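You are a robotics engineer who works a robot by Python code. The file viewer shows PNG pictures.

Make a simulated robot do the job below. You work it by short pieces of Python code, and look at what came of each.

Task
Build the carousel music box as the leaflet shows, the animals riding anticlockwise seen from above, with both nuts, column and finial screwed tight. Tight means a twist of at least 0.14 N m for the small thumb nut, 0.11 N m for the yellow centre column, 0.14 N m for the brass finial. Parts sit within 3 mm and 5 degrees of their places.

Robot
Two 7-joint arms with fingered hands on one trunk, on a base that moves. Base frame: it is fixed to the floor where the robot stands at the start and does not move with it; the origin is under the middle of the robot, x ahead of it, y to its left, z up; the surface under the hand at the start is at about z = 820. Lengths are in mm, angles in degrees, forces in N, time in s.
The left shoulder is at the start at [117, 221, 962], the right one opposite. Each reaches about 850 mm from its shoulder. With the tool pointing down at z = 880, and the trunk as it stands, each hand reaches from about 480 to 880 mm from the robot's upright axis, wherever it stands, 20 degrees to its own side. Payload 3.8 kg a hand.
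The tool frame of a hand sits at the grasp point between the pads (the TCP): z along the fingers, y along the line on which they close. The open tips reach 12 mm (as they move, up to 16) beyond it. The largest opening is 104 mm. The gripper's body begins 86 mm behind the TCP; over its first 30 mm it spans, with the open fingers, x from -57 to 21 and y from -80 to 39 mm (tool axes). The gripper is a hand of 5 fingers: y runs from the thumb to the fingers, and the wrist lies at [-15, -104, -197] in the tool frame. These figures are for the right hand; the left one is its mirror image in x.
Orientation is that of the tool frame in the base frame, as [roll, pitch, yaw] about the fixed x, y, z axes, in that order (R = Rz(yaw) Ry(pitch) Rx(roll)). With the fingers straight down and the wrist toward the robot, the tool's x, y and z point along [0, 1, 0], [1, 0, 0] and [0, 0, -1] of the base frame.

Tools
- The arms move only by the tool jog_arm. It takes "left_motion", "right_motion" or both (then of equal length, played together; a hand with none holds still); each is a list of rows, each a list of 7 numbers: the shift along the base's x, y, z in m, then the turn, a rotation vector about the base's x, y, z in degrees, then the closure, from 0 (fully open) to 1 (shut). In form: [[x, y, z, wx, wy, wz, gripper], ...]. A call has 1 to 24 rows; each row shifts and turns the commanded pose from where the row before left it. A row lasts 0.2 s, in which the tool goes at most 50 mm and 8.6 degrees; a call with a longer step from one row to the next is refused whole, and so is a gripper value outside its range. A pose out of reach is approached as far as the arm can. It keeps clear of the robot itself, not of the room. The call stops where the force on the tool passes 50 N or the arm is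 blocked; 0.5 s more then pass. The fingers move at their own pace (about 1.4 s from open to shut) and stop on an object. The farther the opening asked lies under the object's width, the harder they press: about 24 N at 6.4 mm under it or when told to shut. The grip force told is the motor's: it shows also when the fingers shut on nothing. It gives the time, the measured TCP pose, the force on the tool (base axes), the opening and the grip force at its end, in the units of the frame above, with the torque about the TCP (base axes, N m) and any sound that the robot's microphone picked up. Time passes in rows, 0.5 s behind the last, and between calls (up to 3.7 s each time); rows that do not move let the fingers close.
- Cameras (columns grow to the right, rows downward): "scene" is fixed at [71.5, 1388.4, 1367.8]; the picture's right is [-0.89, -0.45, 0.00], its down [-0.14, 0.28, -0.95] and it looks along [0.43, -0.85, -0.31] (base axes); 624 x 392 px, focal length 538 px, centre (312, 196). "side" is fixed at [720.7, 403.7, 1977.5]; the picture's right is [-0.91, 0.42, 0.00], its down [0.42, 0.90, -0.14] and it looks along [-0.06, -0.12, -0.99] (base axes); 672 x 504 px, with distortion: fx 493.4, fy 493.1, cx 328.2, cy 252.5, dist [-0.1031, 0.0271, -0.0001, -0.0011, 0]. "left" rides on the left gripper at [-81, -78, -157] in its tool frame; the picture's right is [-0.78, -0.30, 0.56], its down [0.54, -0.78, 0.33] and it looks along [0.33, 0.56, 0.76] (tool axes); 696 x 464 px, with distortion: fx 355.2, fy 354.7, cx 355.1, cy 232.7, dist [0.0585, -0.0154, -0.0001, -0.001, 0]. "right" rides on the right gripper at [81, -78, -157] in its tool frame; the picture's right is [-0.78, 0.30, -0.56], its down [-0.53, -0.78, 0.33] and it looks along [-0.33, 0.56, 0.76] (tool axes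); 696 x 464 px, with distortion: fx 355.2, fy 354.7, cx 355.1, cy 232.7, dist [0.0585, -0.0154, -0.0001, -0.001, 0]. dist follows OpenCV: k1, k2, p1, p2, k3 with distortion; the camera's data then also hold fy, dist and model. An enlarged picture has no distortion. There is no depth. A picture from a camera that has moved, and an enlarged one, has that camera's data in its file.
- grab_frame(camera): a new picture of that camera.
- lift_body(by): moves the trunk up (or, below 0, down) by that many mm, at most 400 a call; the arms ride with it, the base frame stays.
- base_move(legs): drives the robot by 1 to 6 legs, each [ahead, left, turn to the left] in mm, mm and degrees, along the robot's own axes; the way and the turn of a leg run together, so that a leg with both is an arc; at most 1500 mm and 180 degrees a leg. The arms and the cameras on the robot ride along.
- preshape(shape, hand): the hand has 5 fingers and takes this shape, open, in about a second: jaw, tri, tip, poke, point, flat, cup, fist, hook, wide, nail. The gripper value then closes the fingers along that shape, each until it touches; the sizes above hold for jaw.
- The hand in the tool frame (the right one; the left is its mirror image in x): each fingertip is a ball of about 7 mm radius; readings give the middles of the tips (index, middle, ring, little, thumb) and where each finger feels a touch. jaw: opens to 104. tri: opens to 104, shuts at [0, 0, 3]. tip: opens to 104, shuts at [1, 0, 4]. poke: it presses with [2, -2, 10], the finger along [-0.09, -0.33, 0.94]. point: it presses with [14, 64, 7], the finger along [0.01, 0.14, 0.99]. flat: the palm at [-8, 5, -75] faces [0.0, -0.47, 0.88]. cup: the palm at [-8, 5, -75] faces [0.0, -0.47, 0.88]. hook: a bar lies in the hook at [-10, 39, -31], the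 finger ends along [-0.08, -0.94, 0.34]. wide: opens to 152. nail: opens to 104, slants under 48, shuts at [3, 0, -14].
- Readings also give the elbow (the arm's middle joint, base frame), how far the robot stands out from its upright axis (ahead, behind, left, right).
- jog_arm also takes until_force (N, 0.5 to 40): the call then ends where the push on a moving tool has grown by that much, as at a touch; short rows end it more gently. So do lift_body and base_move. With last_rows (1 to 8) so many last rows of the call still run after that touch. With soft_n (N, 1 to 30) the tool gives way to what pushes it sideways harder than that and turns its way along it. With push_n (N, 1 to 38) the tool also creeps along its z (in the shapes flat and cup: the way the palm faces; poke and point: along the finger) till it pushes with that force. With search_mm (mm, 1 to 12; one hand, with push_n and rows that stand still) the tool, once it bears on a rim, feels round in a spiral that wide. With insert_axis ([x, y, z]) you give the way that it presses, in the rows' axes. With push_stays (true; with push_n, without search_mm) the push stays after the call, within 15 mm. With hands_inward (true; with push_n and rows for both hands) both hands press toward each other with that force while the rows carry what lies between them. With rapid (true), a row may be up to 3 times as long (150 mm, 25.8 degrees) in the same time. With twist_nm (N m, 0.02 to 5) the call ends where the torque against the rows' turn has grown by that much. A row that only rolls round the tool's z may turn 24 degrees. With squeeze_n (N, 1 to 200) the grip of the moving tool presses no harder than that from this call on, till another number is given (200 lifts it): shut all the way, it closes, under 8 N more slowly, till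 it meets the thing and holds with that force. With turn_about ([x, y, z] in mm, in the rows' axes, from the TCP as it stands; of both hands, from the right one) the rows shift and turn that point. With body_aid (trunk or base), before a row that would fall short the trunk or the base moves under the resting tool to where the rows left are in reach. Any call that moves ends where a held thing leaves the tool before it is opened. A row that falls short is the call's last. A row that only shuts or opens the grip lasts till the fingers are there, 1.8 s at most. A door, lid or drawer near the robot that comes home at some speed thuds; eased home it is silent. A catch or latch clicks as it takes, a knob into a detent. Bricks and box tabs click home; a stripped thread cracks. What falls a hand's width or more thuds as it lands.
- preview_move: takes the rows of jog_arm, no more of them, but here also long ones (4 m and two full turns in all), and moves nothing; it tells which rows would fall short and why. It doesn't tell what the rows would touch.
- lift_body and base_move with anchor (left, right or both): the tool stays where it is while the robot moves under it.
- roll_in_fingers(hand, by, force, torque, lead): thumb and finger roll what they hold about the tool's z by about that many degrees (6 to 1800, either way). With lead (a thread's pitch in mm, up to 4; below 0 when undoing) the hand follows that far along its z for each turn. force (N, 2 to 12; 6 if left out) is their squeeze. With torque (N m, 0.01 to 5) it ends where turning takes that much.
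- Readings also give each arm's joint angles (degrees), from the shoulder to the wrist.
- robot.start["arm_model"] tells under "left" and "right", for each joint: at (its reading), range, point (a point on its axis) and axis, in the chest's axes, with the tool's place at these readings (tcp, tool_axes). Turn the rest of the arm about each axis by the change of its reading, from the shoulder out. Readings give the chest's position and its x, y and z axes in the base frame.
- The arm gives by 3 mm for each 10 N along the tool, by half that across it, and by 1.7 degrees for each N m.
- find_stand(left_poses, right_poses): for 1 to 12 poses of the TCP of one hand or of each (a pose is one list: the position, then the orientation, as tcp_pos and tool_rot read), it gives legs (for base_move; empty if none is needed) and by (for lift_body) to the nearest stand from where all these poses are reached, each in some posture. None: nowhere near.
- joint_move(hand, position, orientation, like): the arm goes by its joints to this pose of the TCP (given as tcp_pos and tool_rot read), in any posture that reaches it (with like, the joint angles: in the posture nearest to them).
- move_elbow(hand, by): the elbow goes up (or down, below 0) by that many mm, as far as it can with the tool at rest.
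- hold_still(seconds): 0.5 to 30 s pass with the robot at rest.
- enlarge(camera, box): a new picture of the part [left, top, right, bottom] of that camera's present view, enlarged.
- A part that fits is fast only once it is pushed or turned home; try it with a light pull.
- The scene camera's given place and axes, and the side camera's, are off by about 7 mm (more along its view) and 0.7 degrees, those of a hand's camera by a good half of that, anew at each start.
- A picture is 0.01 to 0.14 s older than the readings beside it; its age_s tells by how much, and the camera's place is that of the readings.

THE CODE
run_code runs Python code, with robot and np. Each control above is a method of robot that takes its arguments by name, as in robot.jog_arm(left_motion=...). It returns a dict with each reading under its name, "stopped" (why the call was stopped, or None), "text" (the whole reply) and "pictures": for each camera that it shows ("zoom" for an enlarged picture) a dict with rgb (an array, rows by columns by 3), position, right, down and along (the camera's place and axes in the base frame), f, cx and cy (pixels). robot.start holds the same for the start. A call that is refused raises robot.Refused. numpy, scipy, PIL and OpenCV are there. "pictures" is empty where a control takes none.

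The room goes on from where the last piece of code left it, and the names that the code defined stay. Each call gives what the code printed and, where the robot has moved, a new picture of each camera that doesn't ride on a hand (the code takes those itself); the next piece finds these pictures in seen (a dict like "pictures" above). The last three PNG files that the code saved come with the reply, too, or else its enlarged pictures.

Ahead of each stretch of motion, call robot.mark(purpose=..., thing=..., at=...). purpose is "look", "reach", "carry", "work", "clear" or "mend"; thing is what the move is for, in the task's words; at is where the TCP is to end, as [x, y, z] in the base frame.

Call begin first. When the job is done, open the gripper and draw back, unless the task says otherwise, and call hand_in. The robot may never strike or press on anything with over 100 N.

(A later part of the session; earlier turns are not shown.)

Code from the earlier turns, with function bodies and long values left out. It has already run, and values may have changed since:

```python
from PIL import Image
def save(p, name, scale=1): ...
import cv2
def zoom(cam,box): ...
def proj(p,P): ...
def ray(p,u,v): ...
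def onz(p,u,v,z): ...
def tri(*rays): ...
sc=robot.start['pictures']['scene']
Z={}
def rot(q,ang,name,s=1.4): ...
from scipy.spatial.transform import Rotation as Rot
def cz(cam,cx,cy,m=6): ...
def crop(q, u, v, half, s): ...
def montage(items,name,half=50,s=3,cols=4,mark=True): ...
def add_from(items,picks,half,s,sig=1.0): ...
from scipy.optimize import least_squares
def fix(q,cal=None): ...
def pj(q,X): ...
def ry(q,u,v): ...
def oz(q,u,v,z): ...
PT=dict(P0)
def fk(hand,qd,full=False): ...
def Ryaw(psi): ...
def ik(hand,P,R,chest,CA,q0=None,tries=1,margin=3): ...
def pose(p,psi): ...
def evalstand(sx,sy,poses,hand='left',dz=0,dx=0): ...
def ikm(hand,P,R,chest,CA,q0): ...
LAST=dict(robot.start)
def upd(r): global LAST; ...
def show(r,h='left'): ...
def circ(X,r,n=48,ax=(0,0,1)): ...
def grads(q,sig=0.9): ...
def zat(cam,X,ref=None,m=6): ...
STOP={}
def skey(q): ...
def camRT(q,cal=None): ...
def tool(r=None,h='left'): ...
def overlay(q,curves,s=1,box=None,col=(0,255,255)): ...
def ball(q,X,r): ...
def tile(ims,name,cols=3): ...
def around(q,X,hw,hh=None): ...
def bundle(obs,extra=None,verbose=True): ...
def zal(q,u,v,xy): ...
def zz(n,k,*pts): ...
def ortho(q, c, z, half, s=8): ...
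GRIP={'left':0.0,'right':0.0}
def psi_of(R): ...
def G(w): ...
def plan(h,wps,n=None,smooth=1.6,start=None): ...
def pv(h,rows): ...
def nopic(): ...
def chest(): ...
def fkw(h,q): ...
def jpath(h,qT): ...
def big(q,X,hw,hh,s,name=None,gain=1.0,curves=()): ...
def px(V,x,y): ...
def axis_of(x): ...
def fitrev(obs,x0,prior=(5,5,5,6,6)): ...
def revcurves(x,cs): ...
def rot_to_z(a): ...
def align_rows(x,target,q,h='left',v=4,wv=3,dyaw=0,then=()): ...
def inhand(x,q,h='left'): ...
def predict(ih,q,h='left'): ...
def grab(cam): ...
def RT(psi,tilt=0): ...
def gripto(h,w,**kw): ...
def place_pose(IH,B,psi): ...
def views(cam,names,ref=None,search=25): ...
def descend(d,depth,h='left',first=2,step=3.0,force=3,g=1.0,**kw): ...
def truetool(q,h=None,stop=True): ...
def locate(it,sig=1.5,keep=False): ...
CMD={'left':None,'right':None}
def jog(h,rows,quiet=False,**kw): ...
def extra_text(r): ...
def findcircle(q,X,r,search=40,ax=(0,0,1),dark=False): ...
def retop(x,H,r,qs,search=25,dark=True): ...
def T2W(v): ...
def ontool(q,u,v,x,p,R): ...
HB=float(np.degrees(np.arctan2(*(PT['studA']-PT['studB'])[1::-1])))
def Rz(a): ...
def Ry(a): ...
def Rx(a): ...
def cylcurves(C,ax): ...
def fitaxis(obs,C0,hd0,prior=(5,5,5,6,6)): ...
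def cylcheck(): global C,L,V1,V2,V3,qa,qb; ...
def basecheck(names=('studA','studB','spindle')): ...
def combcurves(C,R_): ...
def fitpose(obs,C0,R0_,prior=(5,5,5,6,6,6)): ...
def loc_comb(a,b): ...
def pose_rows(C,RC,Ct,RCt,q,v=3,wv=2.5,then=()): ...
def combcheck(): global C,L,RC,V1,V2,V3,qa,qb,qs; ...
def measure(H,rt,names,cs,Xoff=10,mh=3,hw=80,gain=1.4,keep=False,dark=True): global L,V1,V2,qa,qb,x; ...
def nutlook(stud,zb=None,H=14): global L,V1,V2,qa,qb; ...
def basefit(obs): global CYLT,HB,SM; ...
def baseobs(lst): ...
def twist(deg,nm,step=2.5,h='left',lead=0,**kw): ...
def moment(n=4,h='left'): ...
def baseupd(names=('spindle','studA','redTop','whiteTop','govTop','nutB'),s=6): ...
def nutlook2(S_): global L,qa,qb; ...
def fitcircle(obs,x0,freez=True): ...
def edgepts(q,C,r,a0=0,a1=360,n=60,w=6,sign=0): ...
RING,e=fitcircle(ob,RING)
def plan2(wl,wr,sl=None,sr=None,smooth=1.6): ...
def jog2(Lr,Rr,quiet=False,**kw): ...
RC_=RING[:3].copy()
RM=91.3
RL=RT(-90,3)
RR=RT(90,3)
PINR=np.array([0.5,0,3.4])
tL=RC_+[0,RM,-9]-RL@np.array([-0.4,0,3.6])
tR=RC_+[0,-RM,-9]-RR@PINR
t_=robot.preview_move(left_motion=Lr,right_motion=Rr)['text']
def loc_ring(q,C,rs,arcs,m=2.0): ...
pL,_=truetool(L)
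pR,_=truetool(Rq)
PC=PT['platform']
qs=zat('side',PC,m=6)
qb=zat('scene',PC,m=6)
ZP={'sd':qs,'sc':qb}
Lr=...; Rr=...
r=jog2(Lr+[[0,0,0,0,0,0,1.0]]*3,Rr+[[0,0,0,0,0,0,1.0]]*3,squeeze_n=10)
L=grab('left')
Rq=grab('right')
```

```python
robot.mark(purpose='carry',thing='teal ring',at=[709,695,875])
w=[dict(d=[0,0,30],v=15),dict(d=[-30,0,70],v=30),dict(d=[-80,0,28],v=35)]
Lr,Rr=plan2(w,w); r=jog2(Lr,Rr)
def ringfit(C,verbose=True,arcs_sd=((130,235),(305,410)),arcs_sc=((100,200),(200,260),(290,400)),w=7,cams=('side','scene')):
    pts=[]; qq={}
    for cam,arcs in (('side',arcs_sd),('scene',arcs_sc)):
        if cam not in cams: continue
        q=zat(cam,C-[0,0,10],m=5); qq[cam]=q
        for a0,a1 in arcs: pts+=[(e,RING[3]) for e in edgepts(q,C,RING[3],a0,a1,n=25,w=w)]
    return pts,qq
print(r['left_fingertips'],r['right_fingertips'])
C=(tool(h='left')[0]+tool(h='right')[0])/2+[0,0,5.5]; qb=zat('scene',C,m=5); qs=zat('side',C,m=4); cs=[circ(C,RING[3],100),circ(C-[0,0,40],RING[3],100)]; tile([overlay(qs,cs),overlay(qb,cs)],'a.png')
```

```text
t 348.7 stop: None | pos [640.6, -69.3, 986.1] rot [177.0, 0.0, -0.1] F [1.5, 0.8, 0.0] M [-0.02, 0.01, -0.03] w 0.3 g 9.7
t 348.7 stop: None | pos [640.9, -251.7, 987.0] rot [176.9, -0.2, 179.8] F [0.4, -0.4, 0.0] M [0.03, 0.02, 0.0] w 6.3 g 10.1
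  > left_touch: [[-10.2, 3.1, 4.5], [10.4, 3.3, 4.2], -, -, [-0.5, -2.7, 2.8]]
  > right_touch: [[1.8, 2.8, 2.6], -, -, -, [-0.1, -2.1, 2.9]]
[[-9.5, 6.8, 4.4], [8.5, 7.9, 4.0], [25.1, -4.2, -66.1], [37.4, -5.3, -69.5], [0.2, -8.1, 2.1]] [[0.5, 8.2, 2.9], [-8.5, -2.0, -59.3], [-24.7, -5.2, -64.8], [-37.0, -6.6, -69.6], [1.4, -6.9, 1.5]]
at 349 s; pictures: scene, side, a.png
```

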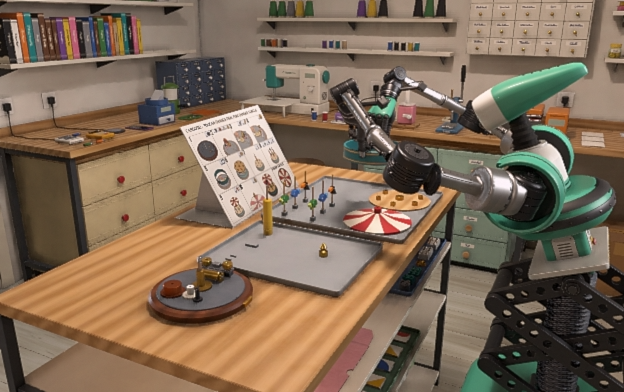

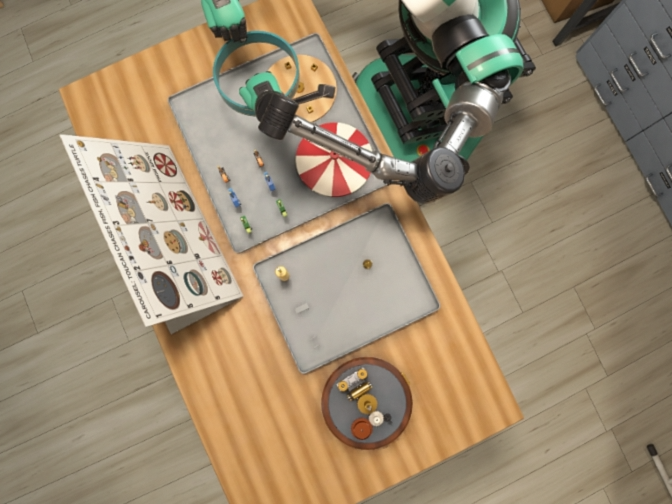

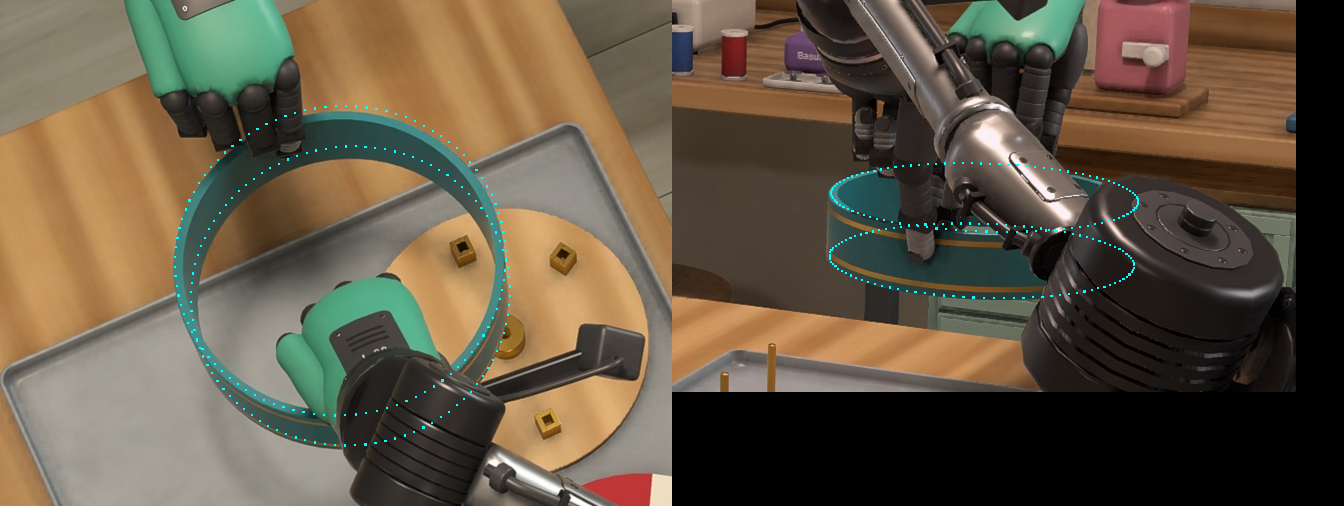

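```python
r=upd(robot.base_move(legs=[[27,622,0.4]])); show(r,'left'); show(r,'right'); print(r['robot x, y, heading'],r['chest position'])
for h in ('left','right'): CMD[h]=tool(h=h)
def pair_rows(C,path,smooth=1.6):
    """move both hands rigidly: path = list of (centre, dR, v) for the point C between them"""
    out=[]
    for h in ('left','right'):
        p,R=CMD[h]; w=[dict(p=np.array(c)+dR@(p-C),R=dR@R,t=t) for c,dR,t in path]; out.append(plan(h,w,start=(p,R),smooth=smooth))
    return out
C=(CMD['left'][0]+CMD['right'][0])/2+[0,0,5.5]; d_=CMD['left'][0]-CMD['right'][0]; hd=np.degrees(np.arctan2(d_[1],d_[0]))-90; print(C,hd)
SP=PT['spindle']; dR=Rz(HB-hd)
Lr,Rr=pair_rows(C,[([SP[0],SP[1],985],dR,4.5),([SP[0],SP[1],925],dR,2.5),([SP[0],SP[1],915],dR,1)])
t_=robot.preview_move(left_motion=Lr,right_motion=Rr)['text']; print(t_.split('\n')[0])
if t_.startswith('every'):
    r=jog2(Lr,Rr); print(r['left_joint angles'],r['right_joint angles'])
    L=grab('left'); Rq=grab('right'); tile([Image.fromarray(L['rgb']),Image.fromarray(Rq['rgb'])],'a.png')
    C=np.array([SP[0],SP[1],915]); qs=zat('side',C,m=4.5); qb=zat('scene',C-[0,0,30],m=5); cs=[circ(C,RING[3],100),circ(C-[0,0,40],RING[3],100)]; tile([overlay(qs,cs),overlay(qb,cs)],'b.png')
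```

```text
t 352.3 stop: None | pos [671.0, 550.4, 985.2] rot [177.0, 0.1, -0.1] F [0.2, 0.3, -0.3] M [0.05, 0.0, -0.01] w 0.3 g 10.1
t 352.3 stop: None | pos [672.2, 368.1, 987.0] rot [177.0, -0.1, 179.9] F [0.2, -0.7, 0.0] M [0.03, 0.04, 0.0] w 5.6 g 9.7
[98.8, 460.9, -0.2] [180.4, 458.8, 976.1]
[671.6  459.25 991.6 ] 0.37714724295119595
every row is in reach
t 355.3 stop: None | pos [709.6, 696.8, 907.9] rot [177.0, 0.2, 6.2] F [-0.6, -1.5, 0.1] M [0.0, -0.06, 0.0] w 1.8 g 9.9
t 355.3 stop: None | pos [732.0, 513.4, 910.9] rot [176.7, -0.2, -173.8] F [-0.7, 2.0, -0.9] M [0.05, -0.02, -0.08] w 5.5 g 9.8
  > left_touch: [[-8.9, 2.7, 3.9], [8.8, 3.2, 3.2], -, -, [0.2, -2.6, 3.8]]
  > right_touch: [[2.5, 3.6, 3.2], -, -, -, [0.8, -0.3, 1.5]]
[122.2, 53.9, -81.6, 74.6, 126.2, -86.8, -57.5] [122.1, 10.9, -80.4, 52.0, 123.0, -80.5, -52.9]
at 355 s; pictures: scene, side, a.png, b.png
```

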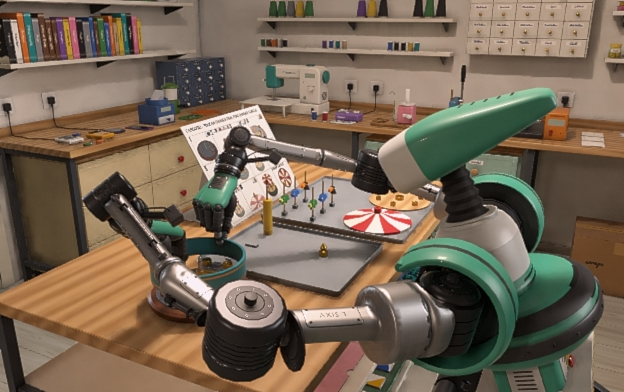

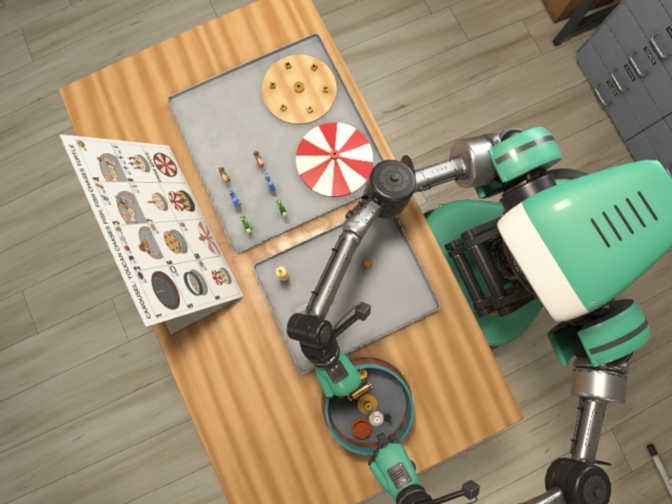

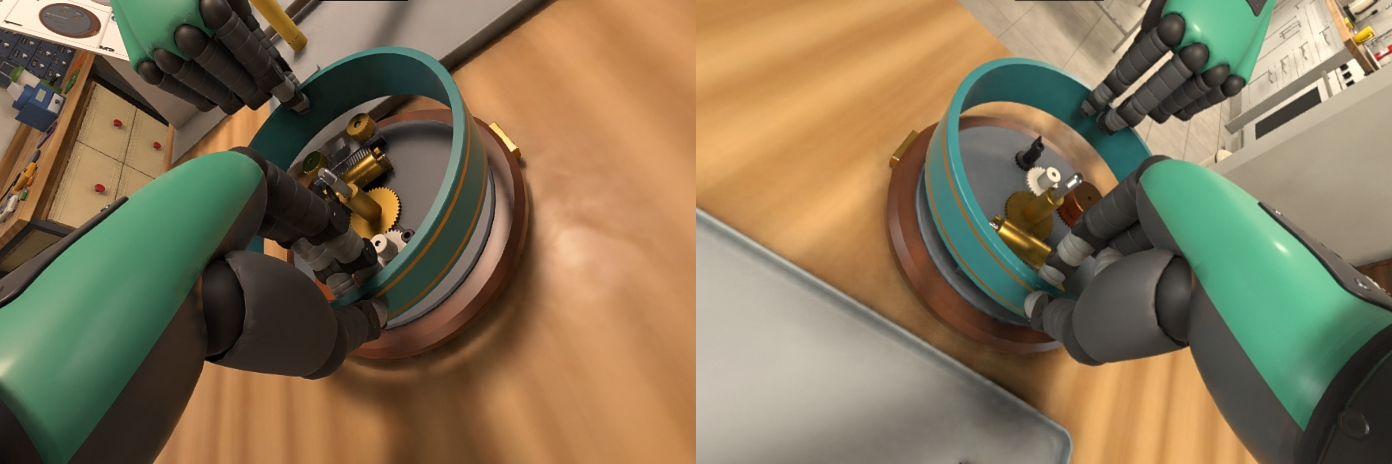

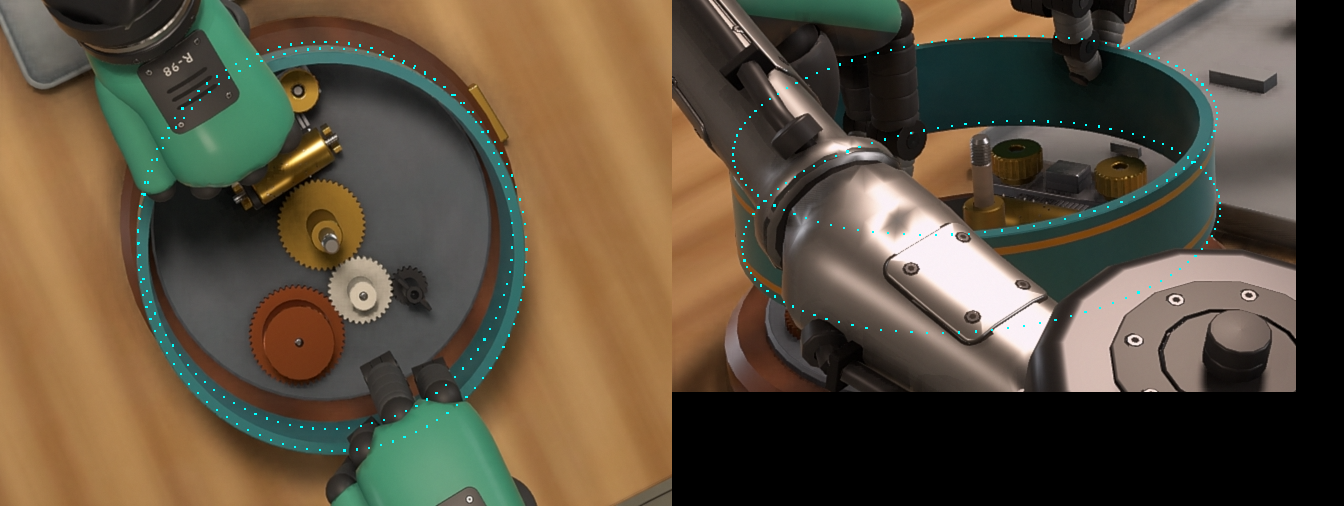

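```python
def ringpt(x,r,h,ang):
    Q=rot_to_z(axis_of(x)).T; a=np.radians(np.atleast_1d(ang)); return x[:3]+np.stack([r*np.cos(a),r*np.sin(a),np.full(len(a),h)],1)@Q.T
def edgefit(x,specs,ws=(9,5,3),prior=(5,5,5,4,4),step=4.0,quiet=False):
    x=np.array(x,float); x0=x.copy()
    for w in ws:
        D=[]
        for q,r,h,a0,a1 in specs:
            gx,gy=grads(q); H,W=q['rgb'].shape[:2]; ang=np.arange(a0,a1,step); P=pj(q,ringpt(x,r,h,ang)); T=pj(q,ringpt(x,r,h,ang+.5))-P; T/=np.linalg.norm(T,axis=1)[:,None]; N=np.stack([T[:,1],-T[:,0]],1)
            sc_=q['f']/np.linalg.norm(fix(q)['position']-x[:3])   # px per mm
            ww=w*max(1,sc_/3.)
            s=np.arange(-ww,ww+.01,.25); X=(P[:,None]+s[None,:,None]*N[:,None]-.5).astype(np.float32); ok=(X.min((1,2))>2)&(X[...,0].max(1)<W-3)&(X[...,1].max(1)<H-3)
            a=cv2.remap(gx,X[...,0],X[...,1],cv2.INTER_LINEAR); b=cv2.remap(gy,X[...,0],X[...,1],cv2.INTER_LINEAR)
            m=np.linalg.norm(a*N[:,None,0,None]+b*N[:,None,1,None],axis=2)-0.7*np.linalg.norm(a*T[:,None,0,None]+b*T[:,None,1,None],axis=2); m=m*np.exp(-.5*(s/ww)**2); i=m.argmax(1)
            ok&=(i>0)&(i<len(s)-1)&(m.max(1)>0.12); D.append((q,r,h,ang[ok],(P+s[i][:,None]*N)[ok],N[ok],sc_))
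        def f(x): return np.concatenate([((pj(q,ringpt(x,r,h,an))-E)*N).sum(1)/sc_/0.2 for q,r,h,an,E,N,sc_ in D if len(an)]+[(x-x0)/prior])
        s_=least_squares(f,x,loss='cauchy',jac='3-point'); x=s_.x
    if not quiet:
        k=0; o=[]
        for d in D: n=len(d[3]); o.append((d[0]['cam'][:2],n,round(float(np.median(np.abs(s_.fun[k:k+n])))*.2,2) if n else None)); k+=n
        print('fit',x,'+-',np.sqrt(np.diag(np.linalg.inv(s_.jac.T@s_.jac))),o)
    return x
def revcurves(x,cs,n=40): return [ringpt(x,r,h,np.linspace(0,360,n,endpoint=False)) for r,h in cs]
RO,RI=93.8,88.7
def ringmeasure(x,show_=True):
    global L,Rq,qs,qb,ql,qr
    L=grab('left'); Rq=grab('right')
    locate(views('left',['nutB','nutA','whiteTop'],L,30)); locate(views('right',['whiteTop','govTop','spindle'],Rq,30))
    C=x[:3]+[0,0,40]; qs=zat('side',C,m=5); qb=zat('scene',C-[0,0,20],m=5); ql=zat('left',C+[-75,10,-10],L,m=1.7); qr=zat('right',C+[-75,-15,-10],Rq,m=1.7)
    sp=[(qs,RO,40,125,245),(qs,RO,40,345,440),(qs,RI,40,125,245),(qs,RI,40,345,440),(qb,RO,40,215,330),(qb,RI,40,170,330),(ql,RO,0,115,180),(ql,RI,40,115,260),(ql,RO,40,190,260),(qr,RO,0,185,255),(qr,RI,40,110,255),(qr,RO,40,110,180)]
    x=edgefit(x,sp); print('ring-seat',x[:3]-[SP[0],SP[1],840.5],x[3:])
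    cs=revcurves(x,[(RO,40),(RI,40),(RO,0)],120)
    if show_: tile([overlay(q,cs,.85) for q in (qs,qb,ql,qr)],'a.png',2)
    return x
xr=ringmeasure(np.r_[SP[0]+.5,SP[1]+2.5,874,0,0])
```

```text
stop [0.64 0.75 0.09] res {'nutB': 1.3, 'nutA': 2.2, 'whiteTop': 1.1}
stop [-0.12 -0.03 -0.26] res {'whiteTop': 2.4, 'govTop': 0.7, 'spindle': 0.7}
fit [721.85 605.97 874.15  -0.48   0.24] +- [0.03 0.03 0.04 0.05 0.03] [('si', 29, 0.22), ('si', 22, 0.1), ('si', 30, 0.14), ('si', 23, 0.15), ('sc', 27, 0.1), ('sc', 37, 0.17), ('le', 15, 0.13), ('le', 37, 0.1), ('le', 18, 0.2), ('ri', 18, 0.31), ('ri', 37, 0.09), ('ri', 18, 0.11)]
ring-seat [ 1.57  1.22 33.65] [-0.48  0.24]
at 355 s; pictures: a.png
```

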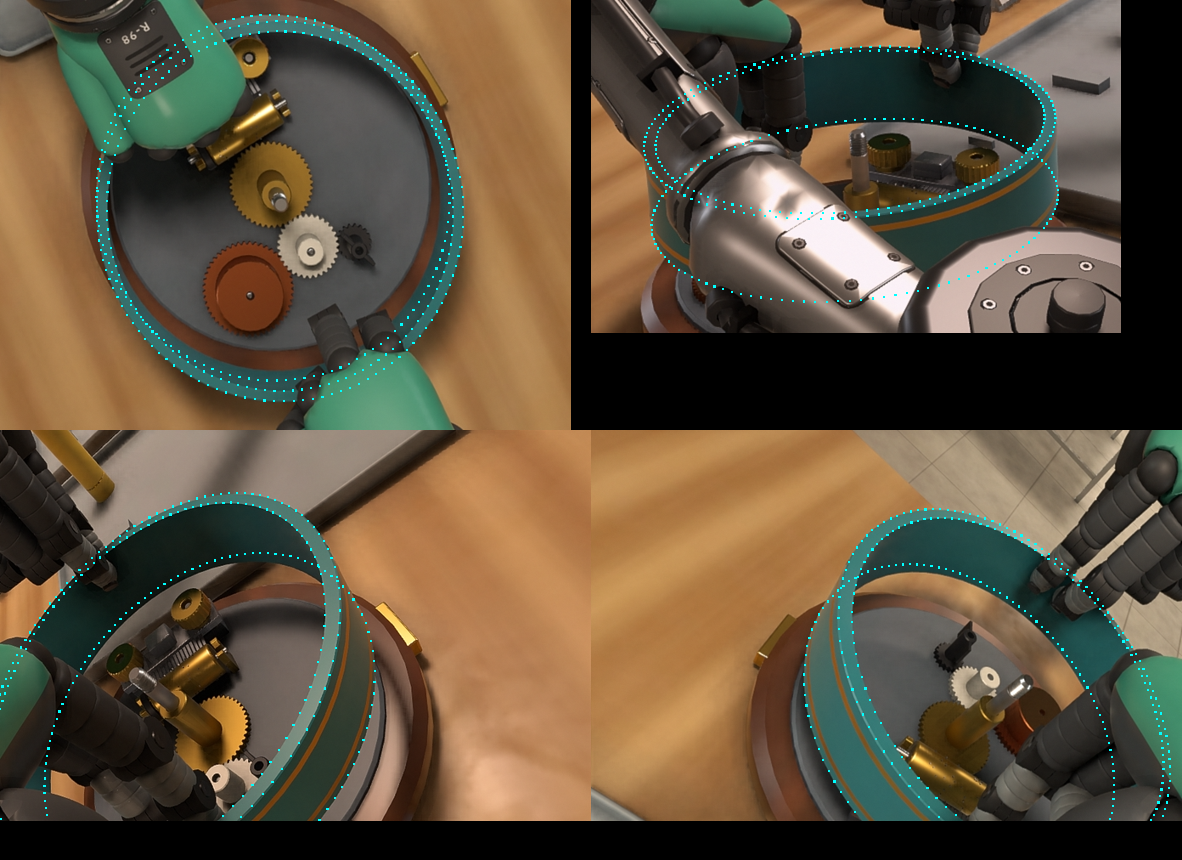

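```python
rows=[[-0.001,-0.0008,-0.003,0,0,0,1],[-0.0005,-0.0004,-0.007,0,0,0,1],[0,0,-0.009,0,0,0,1],[0,0,-0.006,0,0,0,1],[0,0,-0.003,0,0,0,1]]
r=jog2(rows,rows)
xr=ringmeasure(np.r_[SP[0],SP[1],xr[2]-28,xr[3:]],show_=False); nopic()
```

```text
t 356.8 stop: None | pos [708.6, 694.8, 880.8] rot [177.0, 0.2, 6.2] F [0.0, -2.4, -0.7] M [-0.01, -0.01, 0.02] w 1.9 g 9.9
t 356.8 stop: None | pos [731.1, 512.6, 883.7] rot [176.7, 0.0, -173.8] F [0.0, 2.2, -0.6] M [0.02, 0.03, -0.01] w 6.1 g 9.5
  > left_touch: [[-8.9, 3.1, 3.9], [9.3, 2.6, 2.9], -, -, [0.2, -2.4, 2.9]]
  > right_touch: [[2.9, 4.0, 3.1], -, -, -, [1.7, -1.0, 1.4]]
stop [0.67 0.43 0.54] res {'nutB': 1.1, 'nutA': 1.0, 'whiteTop': 1.0}
stop [ 0.44 -0.18 -0.16] res {'whiteTop': 2.7, 'govTop': 0.4, 'spindle': 1.6}
fit [720.93 605.55 846.76  -0.24   0.16] +- [0.03 0.03 0.04 0.05 0.04] [('si', 29, 0.35), ('si', 22, 0.1), ('si', 30, 0.13), ('si', 23, 0.37), ('sc', 27, 0.09), ('sc', 36, 0.12), ('le', 14, 0.11), ('le', 37, 0.18), ('le', 18, 0.39), ('ri', 18, 0.13), ('ri', 37, 0.11), ('ri', 18, 0.1)]
ring-seat [0.65 0.81 6.26] [-0.24  0.16]
at 357 s; pictures: scene, side, n.png
```

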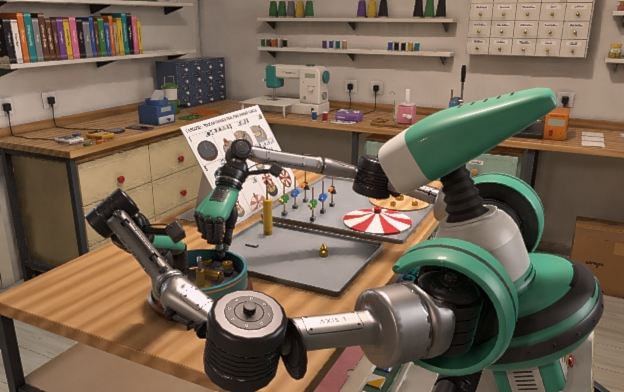

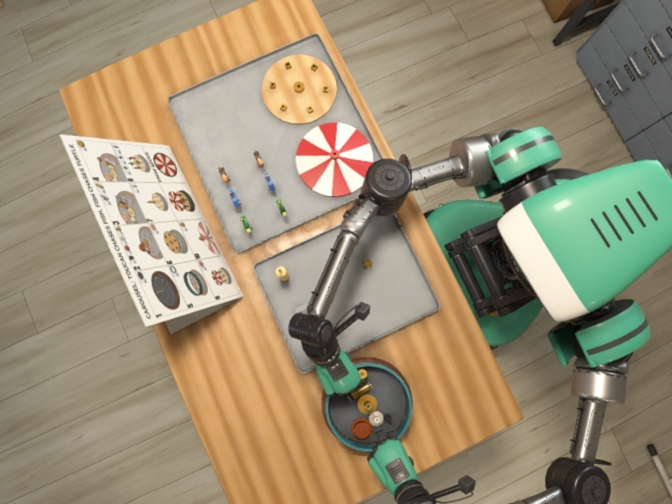

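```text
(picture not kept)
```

```python
rows=[[-0.0006,-0.0008,-0.001,0,0,0,1]]+[[0,0,-0.0015,0,0,0,1]]*5
r=jog2(rows,rows,until_force=4)
xr=ringmeasure(np.r_[SP[0],SP[1],840.5,0,0])
```

```text
t 358.3 stop: None | pos [709.0, 695.7, 873.8] rot [177.0, 0.1, 6.2] F [0.1, -1.9, 0.6] M [-0.01, 0.01, 0.0] w 2.1 g 10.1
t 358.3 stop: None | pos [729.8, 512.0, 875.7] rot [176.7, 0.1, -173.8] F [0.8, 1.6, 1.3] M [0.05, 0.03, -0.03] w 6.2 g 10.1
  > left_touch: [[-8.9, 3.0, 4.4], [10.1, 3.7, 3.4], -, -, [0.5, -2.7, 3.3]]
  > right_touch: [[3.9, 4.3, 3.9], -, -, -, [1.8, -1.0, 2.1]]
drop nutA 15
stop [ 0.52  0.89 -0.37] res {'nutB': 0.9, 'whiteTop': 0.7}
stop [ 0.12 -0.23 -1.18] res {'whiteTop': 2.6, 'govTop': 0.9, 'spindle': 1.0}
fit [720.11 605.43 839.67  -0.02   0.05] +- [0.03 0.03 0.04 0.04 0.03] [('si', 30, 0.24), ('si', 23, 0.11), ('si', 30, 0.19), ('si', 22, 0.25), ('sc', 27, 0.07), ('sc', 39, 0.17), ('le', 15, 0.23), ('le', 37, 0.11), ('le', 18, 0.22), ('ri', 18, 0.29), ('ri', 37, 0.09), ('ri', 18, 0.1)]
ring-seat [-0.16  0.69 -0.83] [-0.02  0.05]
at 358 s; pictures: scene, side, a.png
```

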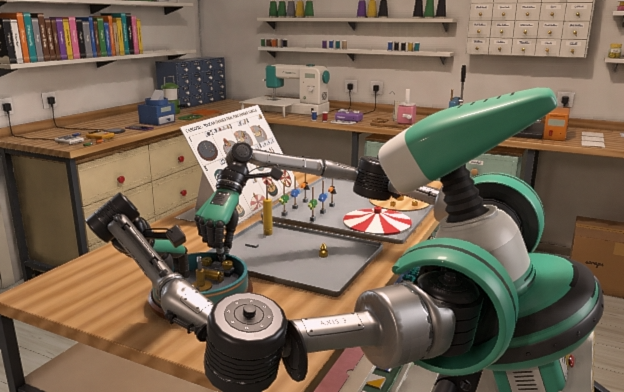

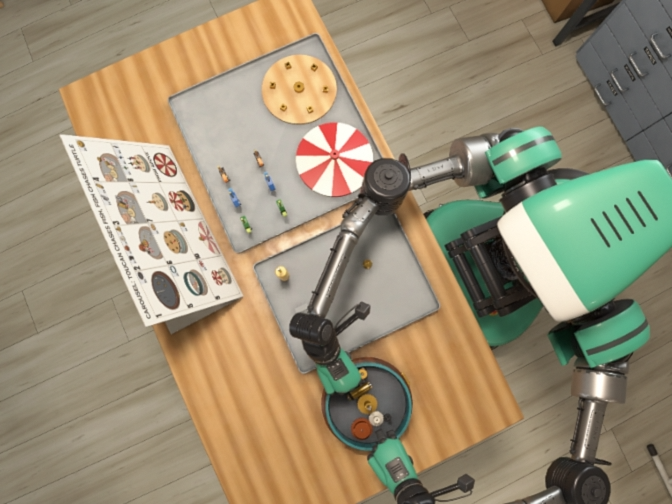

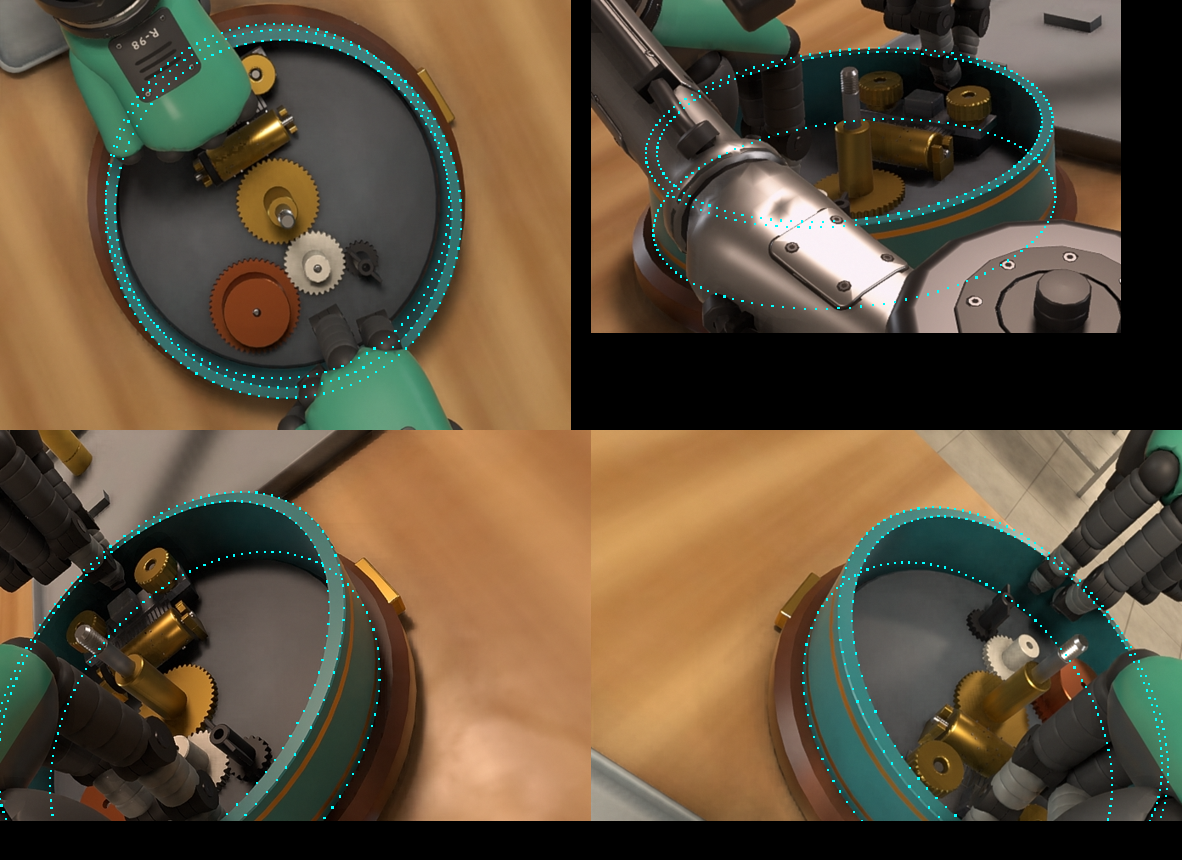

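```python
zz('t4_sc','platform',(739,294),(832,294),(739,326),(832,326)); PC=PT['platform'].copy(); print(PC)
qs_,qb_=ZP['sd'],Z['t4_sc']
c,e=fitcircle([(qs_,u/1.6,v/1.6) for u,v in [(193,430),(891,440),(545,105),(545,766)]]+[(qb_,u/2,v/2) for u,v in [(448,323),(1125,355),(750,229),(830,447)]],(PC[0],PC[1],830,90)); print('disc top',c,e)
sock_sd=[(294,390),(433,197),(682,216),(788,427),(644,624),(395,603)]
sock_sc={0:(552,294),1:(629,231),2:(853,226),4:(951,355),5:(711,357)}
zs_=[]
for i,p_ in sock_sc.items():
    X,e=tri(ry(qs_,sock_sd[i][0]/1.6,sock_sd[i][1]/1.6),ry(qb_,p_[0]/2,p_[1]/2)); zs_.append(X[2]); print(i,X,e)
ZS=np.mean(zs_); SK=np.array([oz(qs_,u/1.6,v/1.6,ZS) for u,v in sock_sd]); d_=SK-SK.mean(0); print('centre',SK.mean(0),'r',np.hypot(d_[:,0],d_[:,1]),'ang',np.degrees(np.arctan2(d_[:,1],d_[:,0])))
# socket top corners seen by the left hand camera
q=ZP['L']; o=[oz(q,u,v,ZS) for u,v in [(377,232),(475,239),(430,313),(333,303)]]; i_=[oz(q,u,v,ZS) for u,v in [(391,251),(441,253),(413,293),(366,290)]]
print('outer',[round(float(np.linalg.norm(o[k]-o[k-1])),1) for k in range(4)],'inner',[round(float(np.linalg.norm(i_[k]-i_[k-1])),1) for k in range(4)],np.mean(o,0), zal(q,432,362,o[2]))
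zz('t4_sc','canopy',(501,424),(588,424),(501,476),(588,476)); nopic()
```

```text
platform [(840.7, 13.0), (842.3, -12.7), (831.3, 12.5), (832.9, -13.3)] top 842.2
[ 551.22 -155.11  842.24]
disc top [ 551.23 -155.16  829.99   93.92] 0.3223301253336344
0 [ 618.57 -188.63  825.14] [13.43, 13.43]
1 [ 582.15 -197.39  853.92] [30.87, 30.87]
2 [ 517.61 -164.29  870.45] [18.94, 18.94]
4 [ 520.36 -106.78  835.18] [31.16, 31.16]
5 [ 587.66 -143.42  815.9 ] [19.26, 19.26]
centre [ 550.88 -156.59  840.12] r [65.5  66.79 66.44 66.29 66.64 66.27] ang [ -29.09  -88.77 -149.04  151.01   90.5    30.91]
outer [12.8, 12.9, 12.7, 13.0] inner [7.0, 6.5, 7.0, 6.2] [ 607.32 -122.86  840.12] (828.5, 0.2)
canopy [(867.5, 10.9), (868.6, -10.7), (853.7, 10.3), (854.9, -11.3)] top 868.4
at 358 s; pictures: n.png
```

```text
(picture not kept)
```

```python
zs_=[]
for i,p_ in {5:(552,294),0:(629,231),1:(853,226),3:(951,355),4:(711,357)}.items():
    X,e=tri(ry(qs_,sock_sd[i][0]/1.6,sock_sd[i][1]/1.6),ry(qb_,p_[0]/2,p_[1]/2)); zs_.append(X[2])
ZS=np.mean(zs_); SK=np.array([oz(qs_,u/1.6,v/1.6,ZS) for u,v in sock_sd]); d_=SK-SK.mean(0); RS=np.hypot(d_[:,0],d_[:,1]).mean(); A0=np.mean((np.degrees(np.arctan2(d_[:,1],d_[:,0])))%60); print(zs_,SK.mean(0),RS,A0)
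robot.mark(purpose='clear',thing='teal ring',at=[730,512,950])
r=jog2([[0,0,0,0,0,0,G(14)]],[[0,0,0,0,0,0,G(14)]],quiet=True)
wl=[dict(d=[0,0,25],v=14),dict(d=[0,10,45],v=30),dict(p=[630,940,935],psi=-40,g=G(30)),dict(p=[540,965,740],psi=0)]
wr=[dict(d=[0,0,25],v=14),dict(d=[0,-10,60],v=30),dict(p=[620,300,985],psi=55,g=G(30)),dict(p=[555,-130,935],R=RT(-12,1.5))]
Lr,Rr=plan2(wl,wr,sl=CMD['left'],sr=CMD['right']); print(len(Lr)); t_=robot.preview_move(left_motion=Lr[:24],right_motion=Rr[:24])['text']; print(t_)
if t_.startswith('every'):
    robot.mark(purpose='reach',thing='wooden platform',at=[551,-155,842])
    r=jog2(Lr,Rr); print(r['left_joint angles'],r['right_joint angles'],r['left_elbow'],r['right_elbow'])
    r=upd(robot.preshape(shape='tri',hand='right')); GRIP['right']=0
    save(zat('scene',SP-[0,0,40],m=5),'a.png',1.3)
```

```text
[np.float64(842.6527380122915), np.float64(842.553583763639), np.float64(842.4573970394936), np.float64(842.3522187266182), np.float64(843.0235561849915)] [ 551.26 -155.37  842.61] 66.17965972788262 30.919319425186654
21
every row is in reach
left fingertips at the last pose, as now bent (base frame): [[554.0, 959.0, 736.0], [554.0, 976.0, 736.0], [534.0, 992.0, 798.0], [533.0, 1004.0, 806.0], [525.0, 967.0, 737.0]]
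right fingertips at the last pose, as now bent (base frame): [[569.0, -132.0, 931.0], [550.0, -137.0, 985.0], [542.0, -153.0, 993.0], [538.0, -164.0, 999.0], [542.0, -127.0, 932.0]]
t 364.6 stop: None | pos [539.1, 966.0, 741.0] rot [180.0, 0.0, 89.8] F [0.0, 0.1, 0.7] M [0.02, 0.0, 0.02] w 29.5 g 0.0
t 364.6 stop: None | pos [556.1, -130.0, 935.8] rot [178.5, -0.3, 78.1] F [0.1, -0.4, 0.0] M [-0.01, -0.03, 0.0] w 31.9 g 0.0
[118.4, 118.8, -97.0, 118.3, 86.8, -52.5, -0.3] [135.7, 102.9, -78.9, 95.5, 86.0, -85.5, 2.6] [108.0, 955.1, 942.0] [178.9, -50.3, 947.7]
at 366 s; pictures: scene, side, a.png
```

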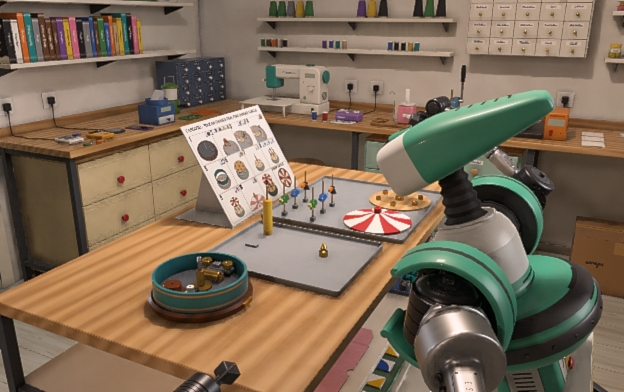

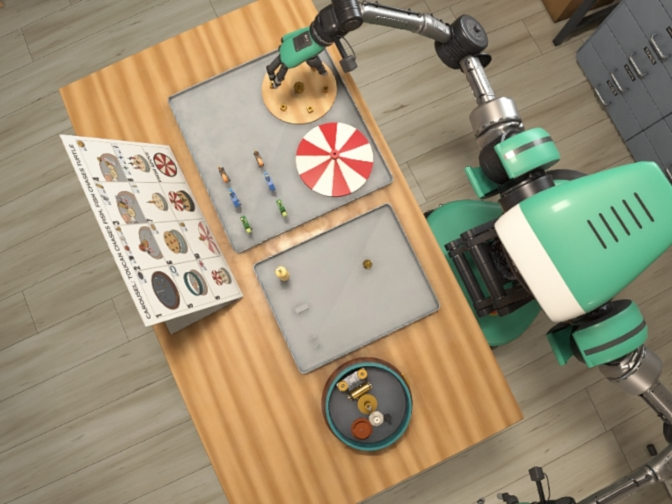

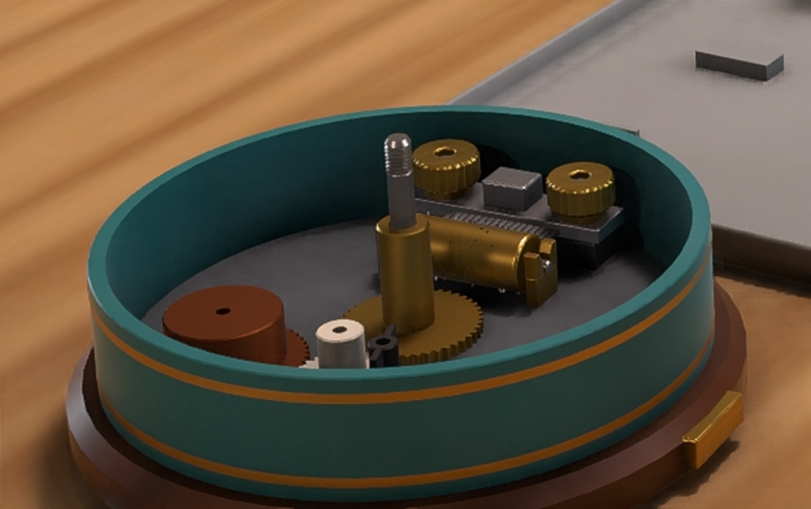

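```python
import inspect
qr=grab('right'); qs=grab('side')
Image.fromarray(qr['rgb']).resize((1044,696)).save('a.png'); Image.fromarray(qs['rgb']).resize((1008,756)).save('b.png')
print({k:v for k,v in LAST.items() if k.startswith('right')})
```

```text
{'right_tcp_pos': [556.0, -129.7, 935.9], 'right_tool_rot': [178.5, -0.3, 78.1], 'right_ft_force': [-0.3, 0.5, 0.1], 'right_moment': [-0.02, -0.01, -0.03], 'right_width': 100.4, 'right_grasp_force': 0.1, 'right_shape': 'tri', 'right_fingertips': [[8.0, 56.7, 3.4], [-8.6, 54.1, 4.5], [-25.3, -6.8, -56.5], [-36.1, -8.4, -62.3], [0.1, -58.6, 1.3]], 'right_joint angles': [135.7, 102.9, -78.9, 95.5, 86.0, -85.5, 2.6], 'right_elbow': [178.9, -50.3, 947.7], "right joints allow a turn about the tool's z of": [70.0, -80.0], 'right_mean force': [0.22, 0.98, 0.35], 'right_touch': [[3.9, 4.3, 3.9], None, None, None, [1.8, -1.0, 2.1]]}
at 366 s; pictures: a.png, b.png
```

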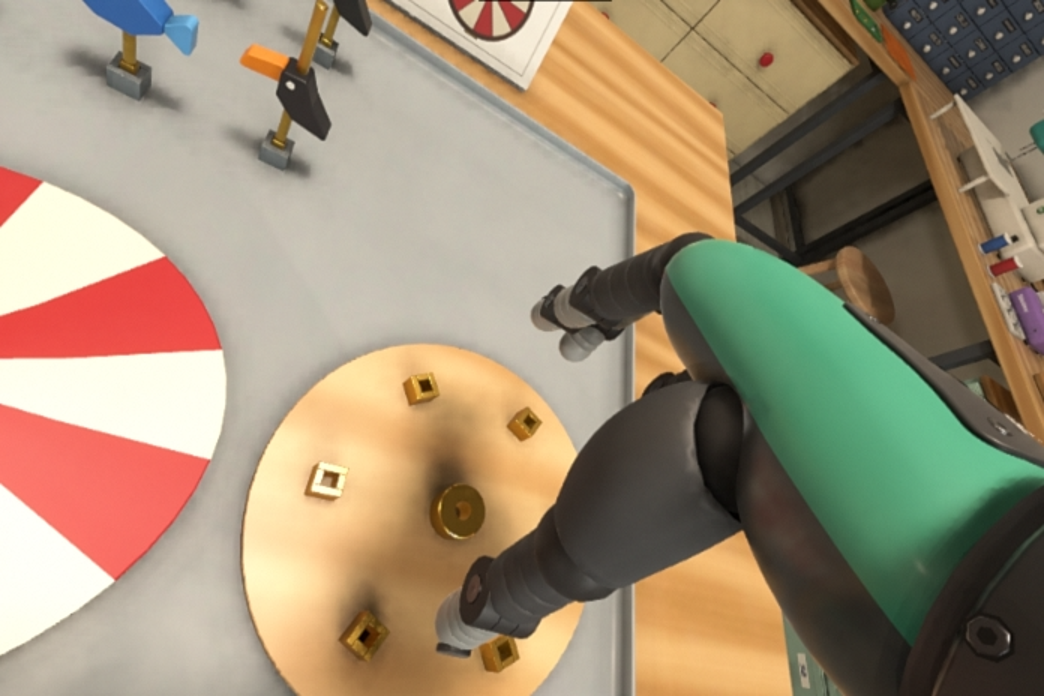

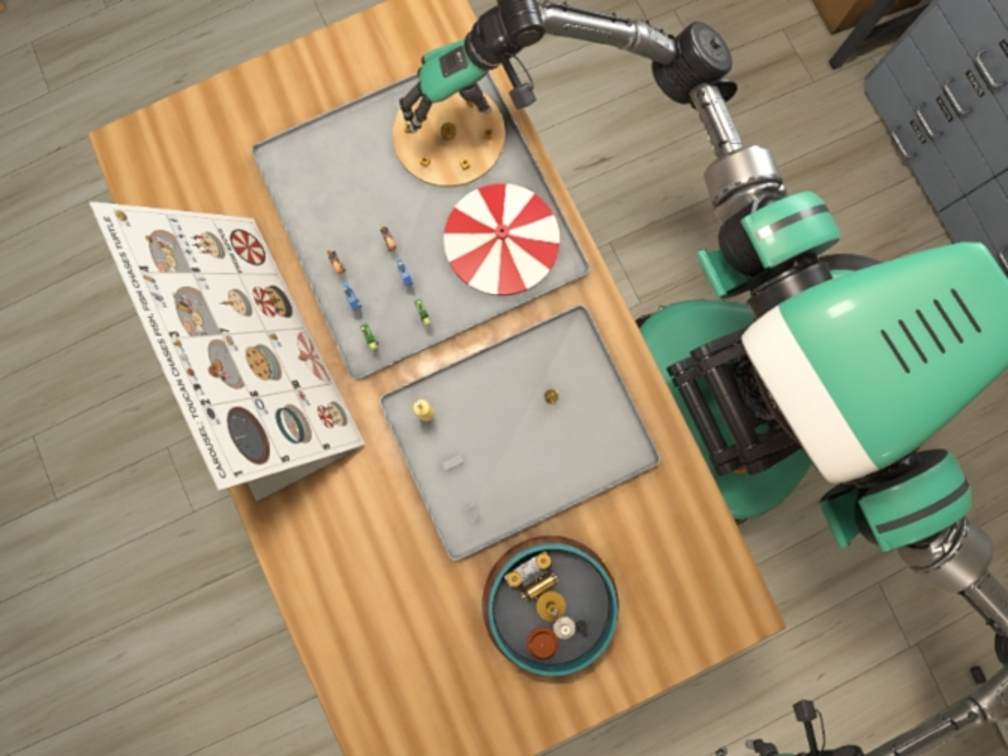

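```python
qr=grab('right')
it=views('right',['platform'],qr,search=30); locate(it)
q=it[0][1]
p,R=truetool(q); print('true tool',p,Rot.from_matrix(R).as_euler('xyz',degrees=True),'read',tool(h='right')[0])
xP=np.r_[PC[:2],824.2,0,0]
im1=overlay(q,revcurves(xP,[(4.3,18.0),(12.9,18.0),(12.9,5.8)]),1)
im2=overlay(qr,revcurves(xP,[(93.9,5.8)],120)+[np.array(SK)] ,1)
tile([im1,im2],'a.png',2); print(SK, PC, SP, HB)
```

```text
stop [-0.07  0.53 -0.23] res {'platform': 0.3}
true tool [ 556.3  -129.25  935.86] [178.47  -0.24  78.17] read [ 556.  -129.7  935.9]
[[ 608.38 -187.15  842.61]
 [ 552.7  -222.    842.61]
 [ 494.41 -189.48  842.61]
 [ 493.41 -123.31  842.61]
 [ 550.69  -88.88  842.61]
 [ 608.   -121.4   842.61]] [ 551.22 -155.11  842.24] [720.28 604.74 911.19] 6.919860783249778
at 366 s; pictures: a.png
```

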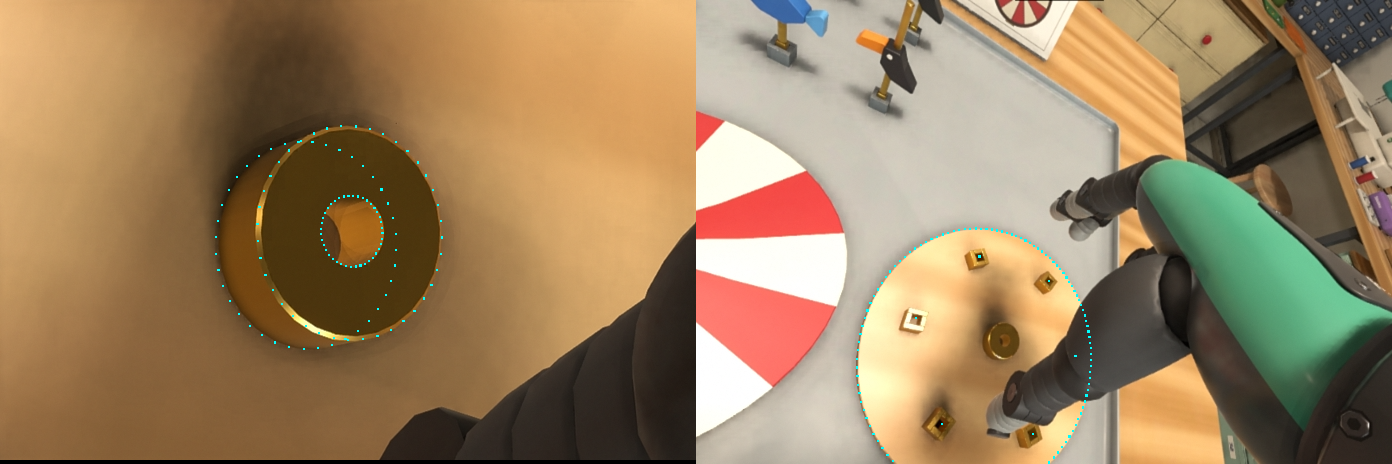

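```python
PIN3R=np.array([0.4,1.2,3.7])
Rk=RT(-12,1.5); tgt=np.r_[PC[:2],838.9]-Rk@PIN3R
robot.mark(purpose='reach',thing='wooden platform',at=tgt.round().tolist())
rows=plan('right',[dict(p=tgt+[0,0,35],R=Rk,g=G(44),v=16),dict(p=tgt+[0,0,1.5],g=G(38),v=10)],start=CMD['right'])
print(len(rows)); jog('right',rows)
qr=grab('right'); it=views('right',['platform'],qr,search=30); locate(it); q=it[0][1]
p,R=truetool(q); print('true',p,'tgt',tgt)
ft=np.array(LAST['right_fingertips']); print((p+ft@R.T-np.r_[PC[:2],0]).round(1))
tile([overlay(q,revcurves(xP,[(4.3,18.0),(12.9,18.0),(12.9,5.8)]),1),Image.fromarray(qr['rgb'])],'a.png',2)
```

```text
9
t 367.8 stop: None | pos [551.8, -156.2, 844.6] rot [178.5, -0.3, 78.1] F [-0.3, 0.0, 0.3] M [0.03, 0.02, -0.01] w 37.8 g 0.0
  read-cmd [ 1.93 -0.97  0.53]
stop [ 0.17  0.73 -0.25] res {'platform': 0.2}
true [ 552.07 -155.67  844.19] tgt [ 549.87 -155.23  842.57]
[[ 27.6   2.6 840.7]
 [ 23.6 -14.4 842.1]
 [-12.5 -23.3 899. ]
 [-16.4 -34.1 906.1]
 [-24.7   4.3 840.9]]
at 368 s; pictures: scene, side, a.png
```

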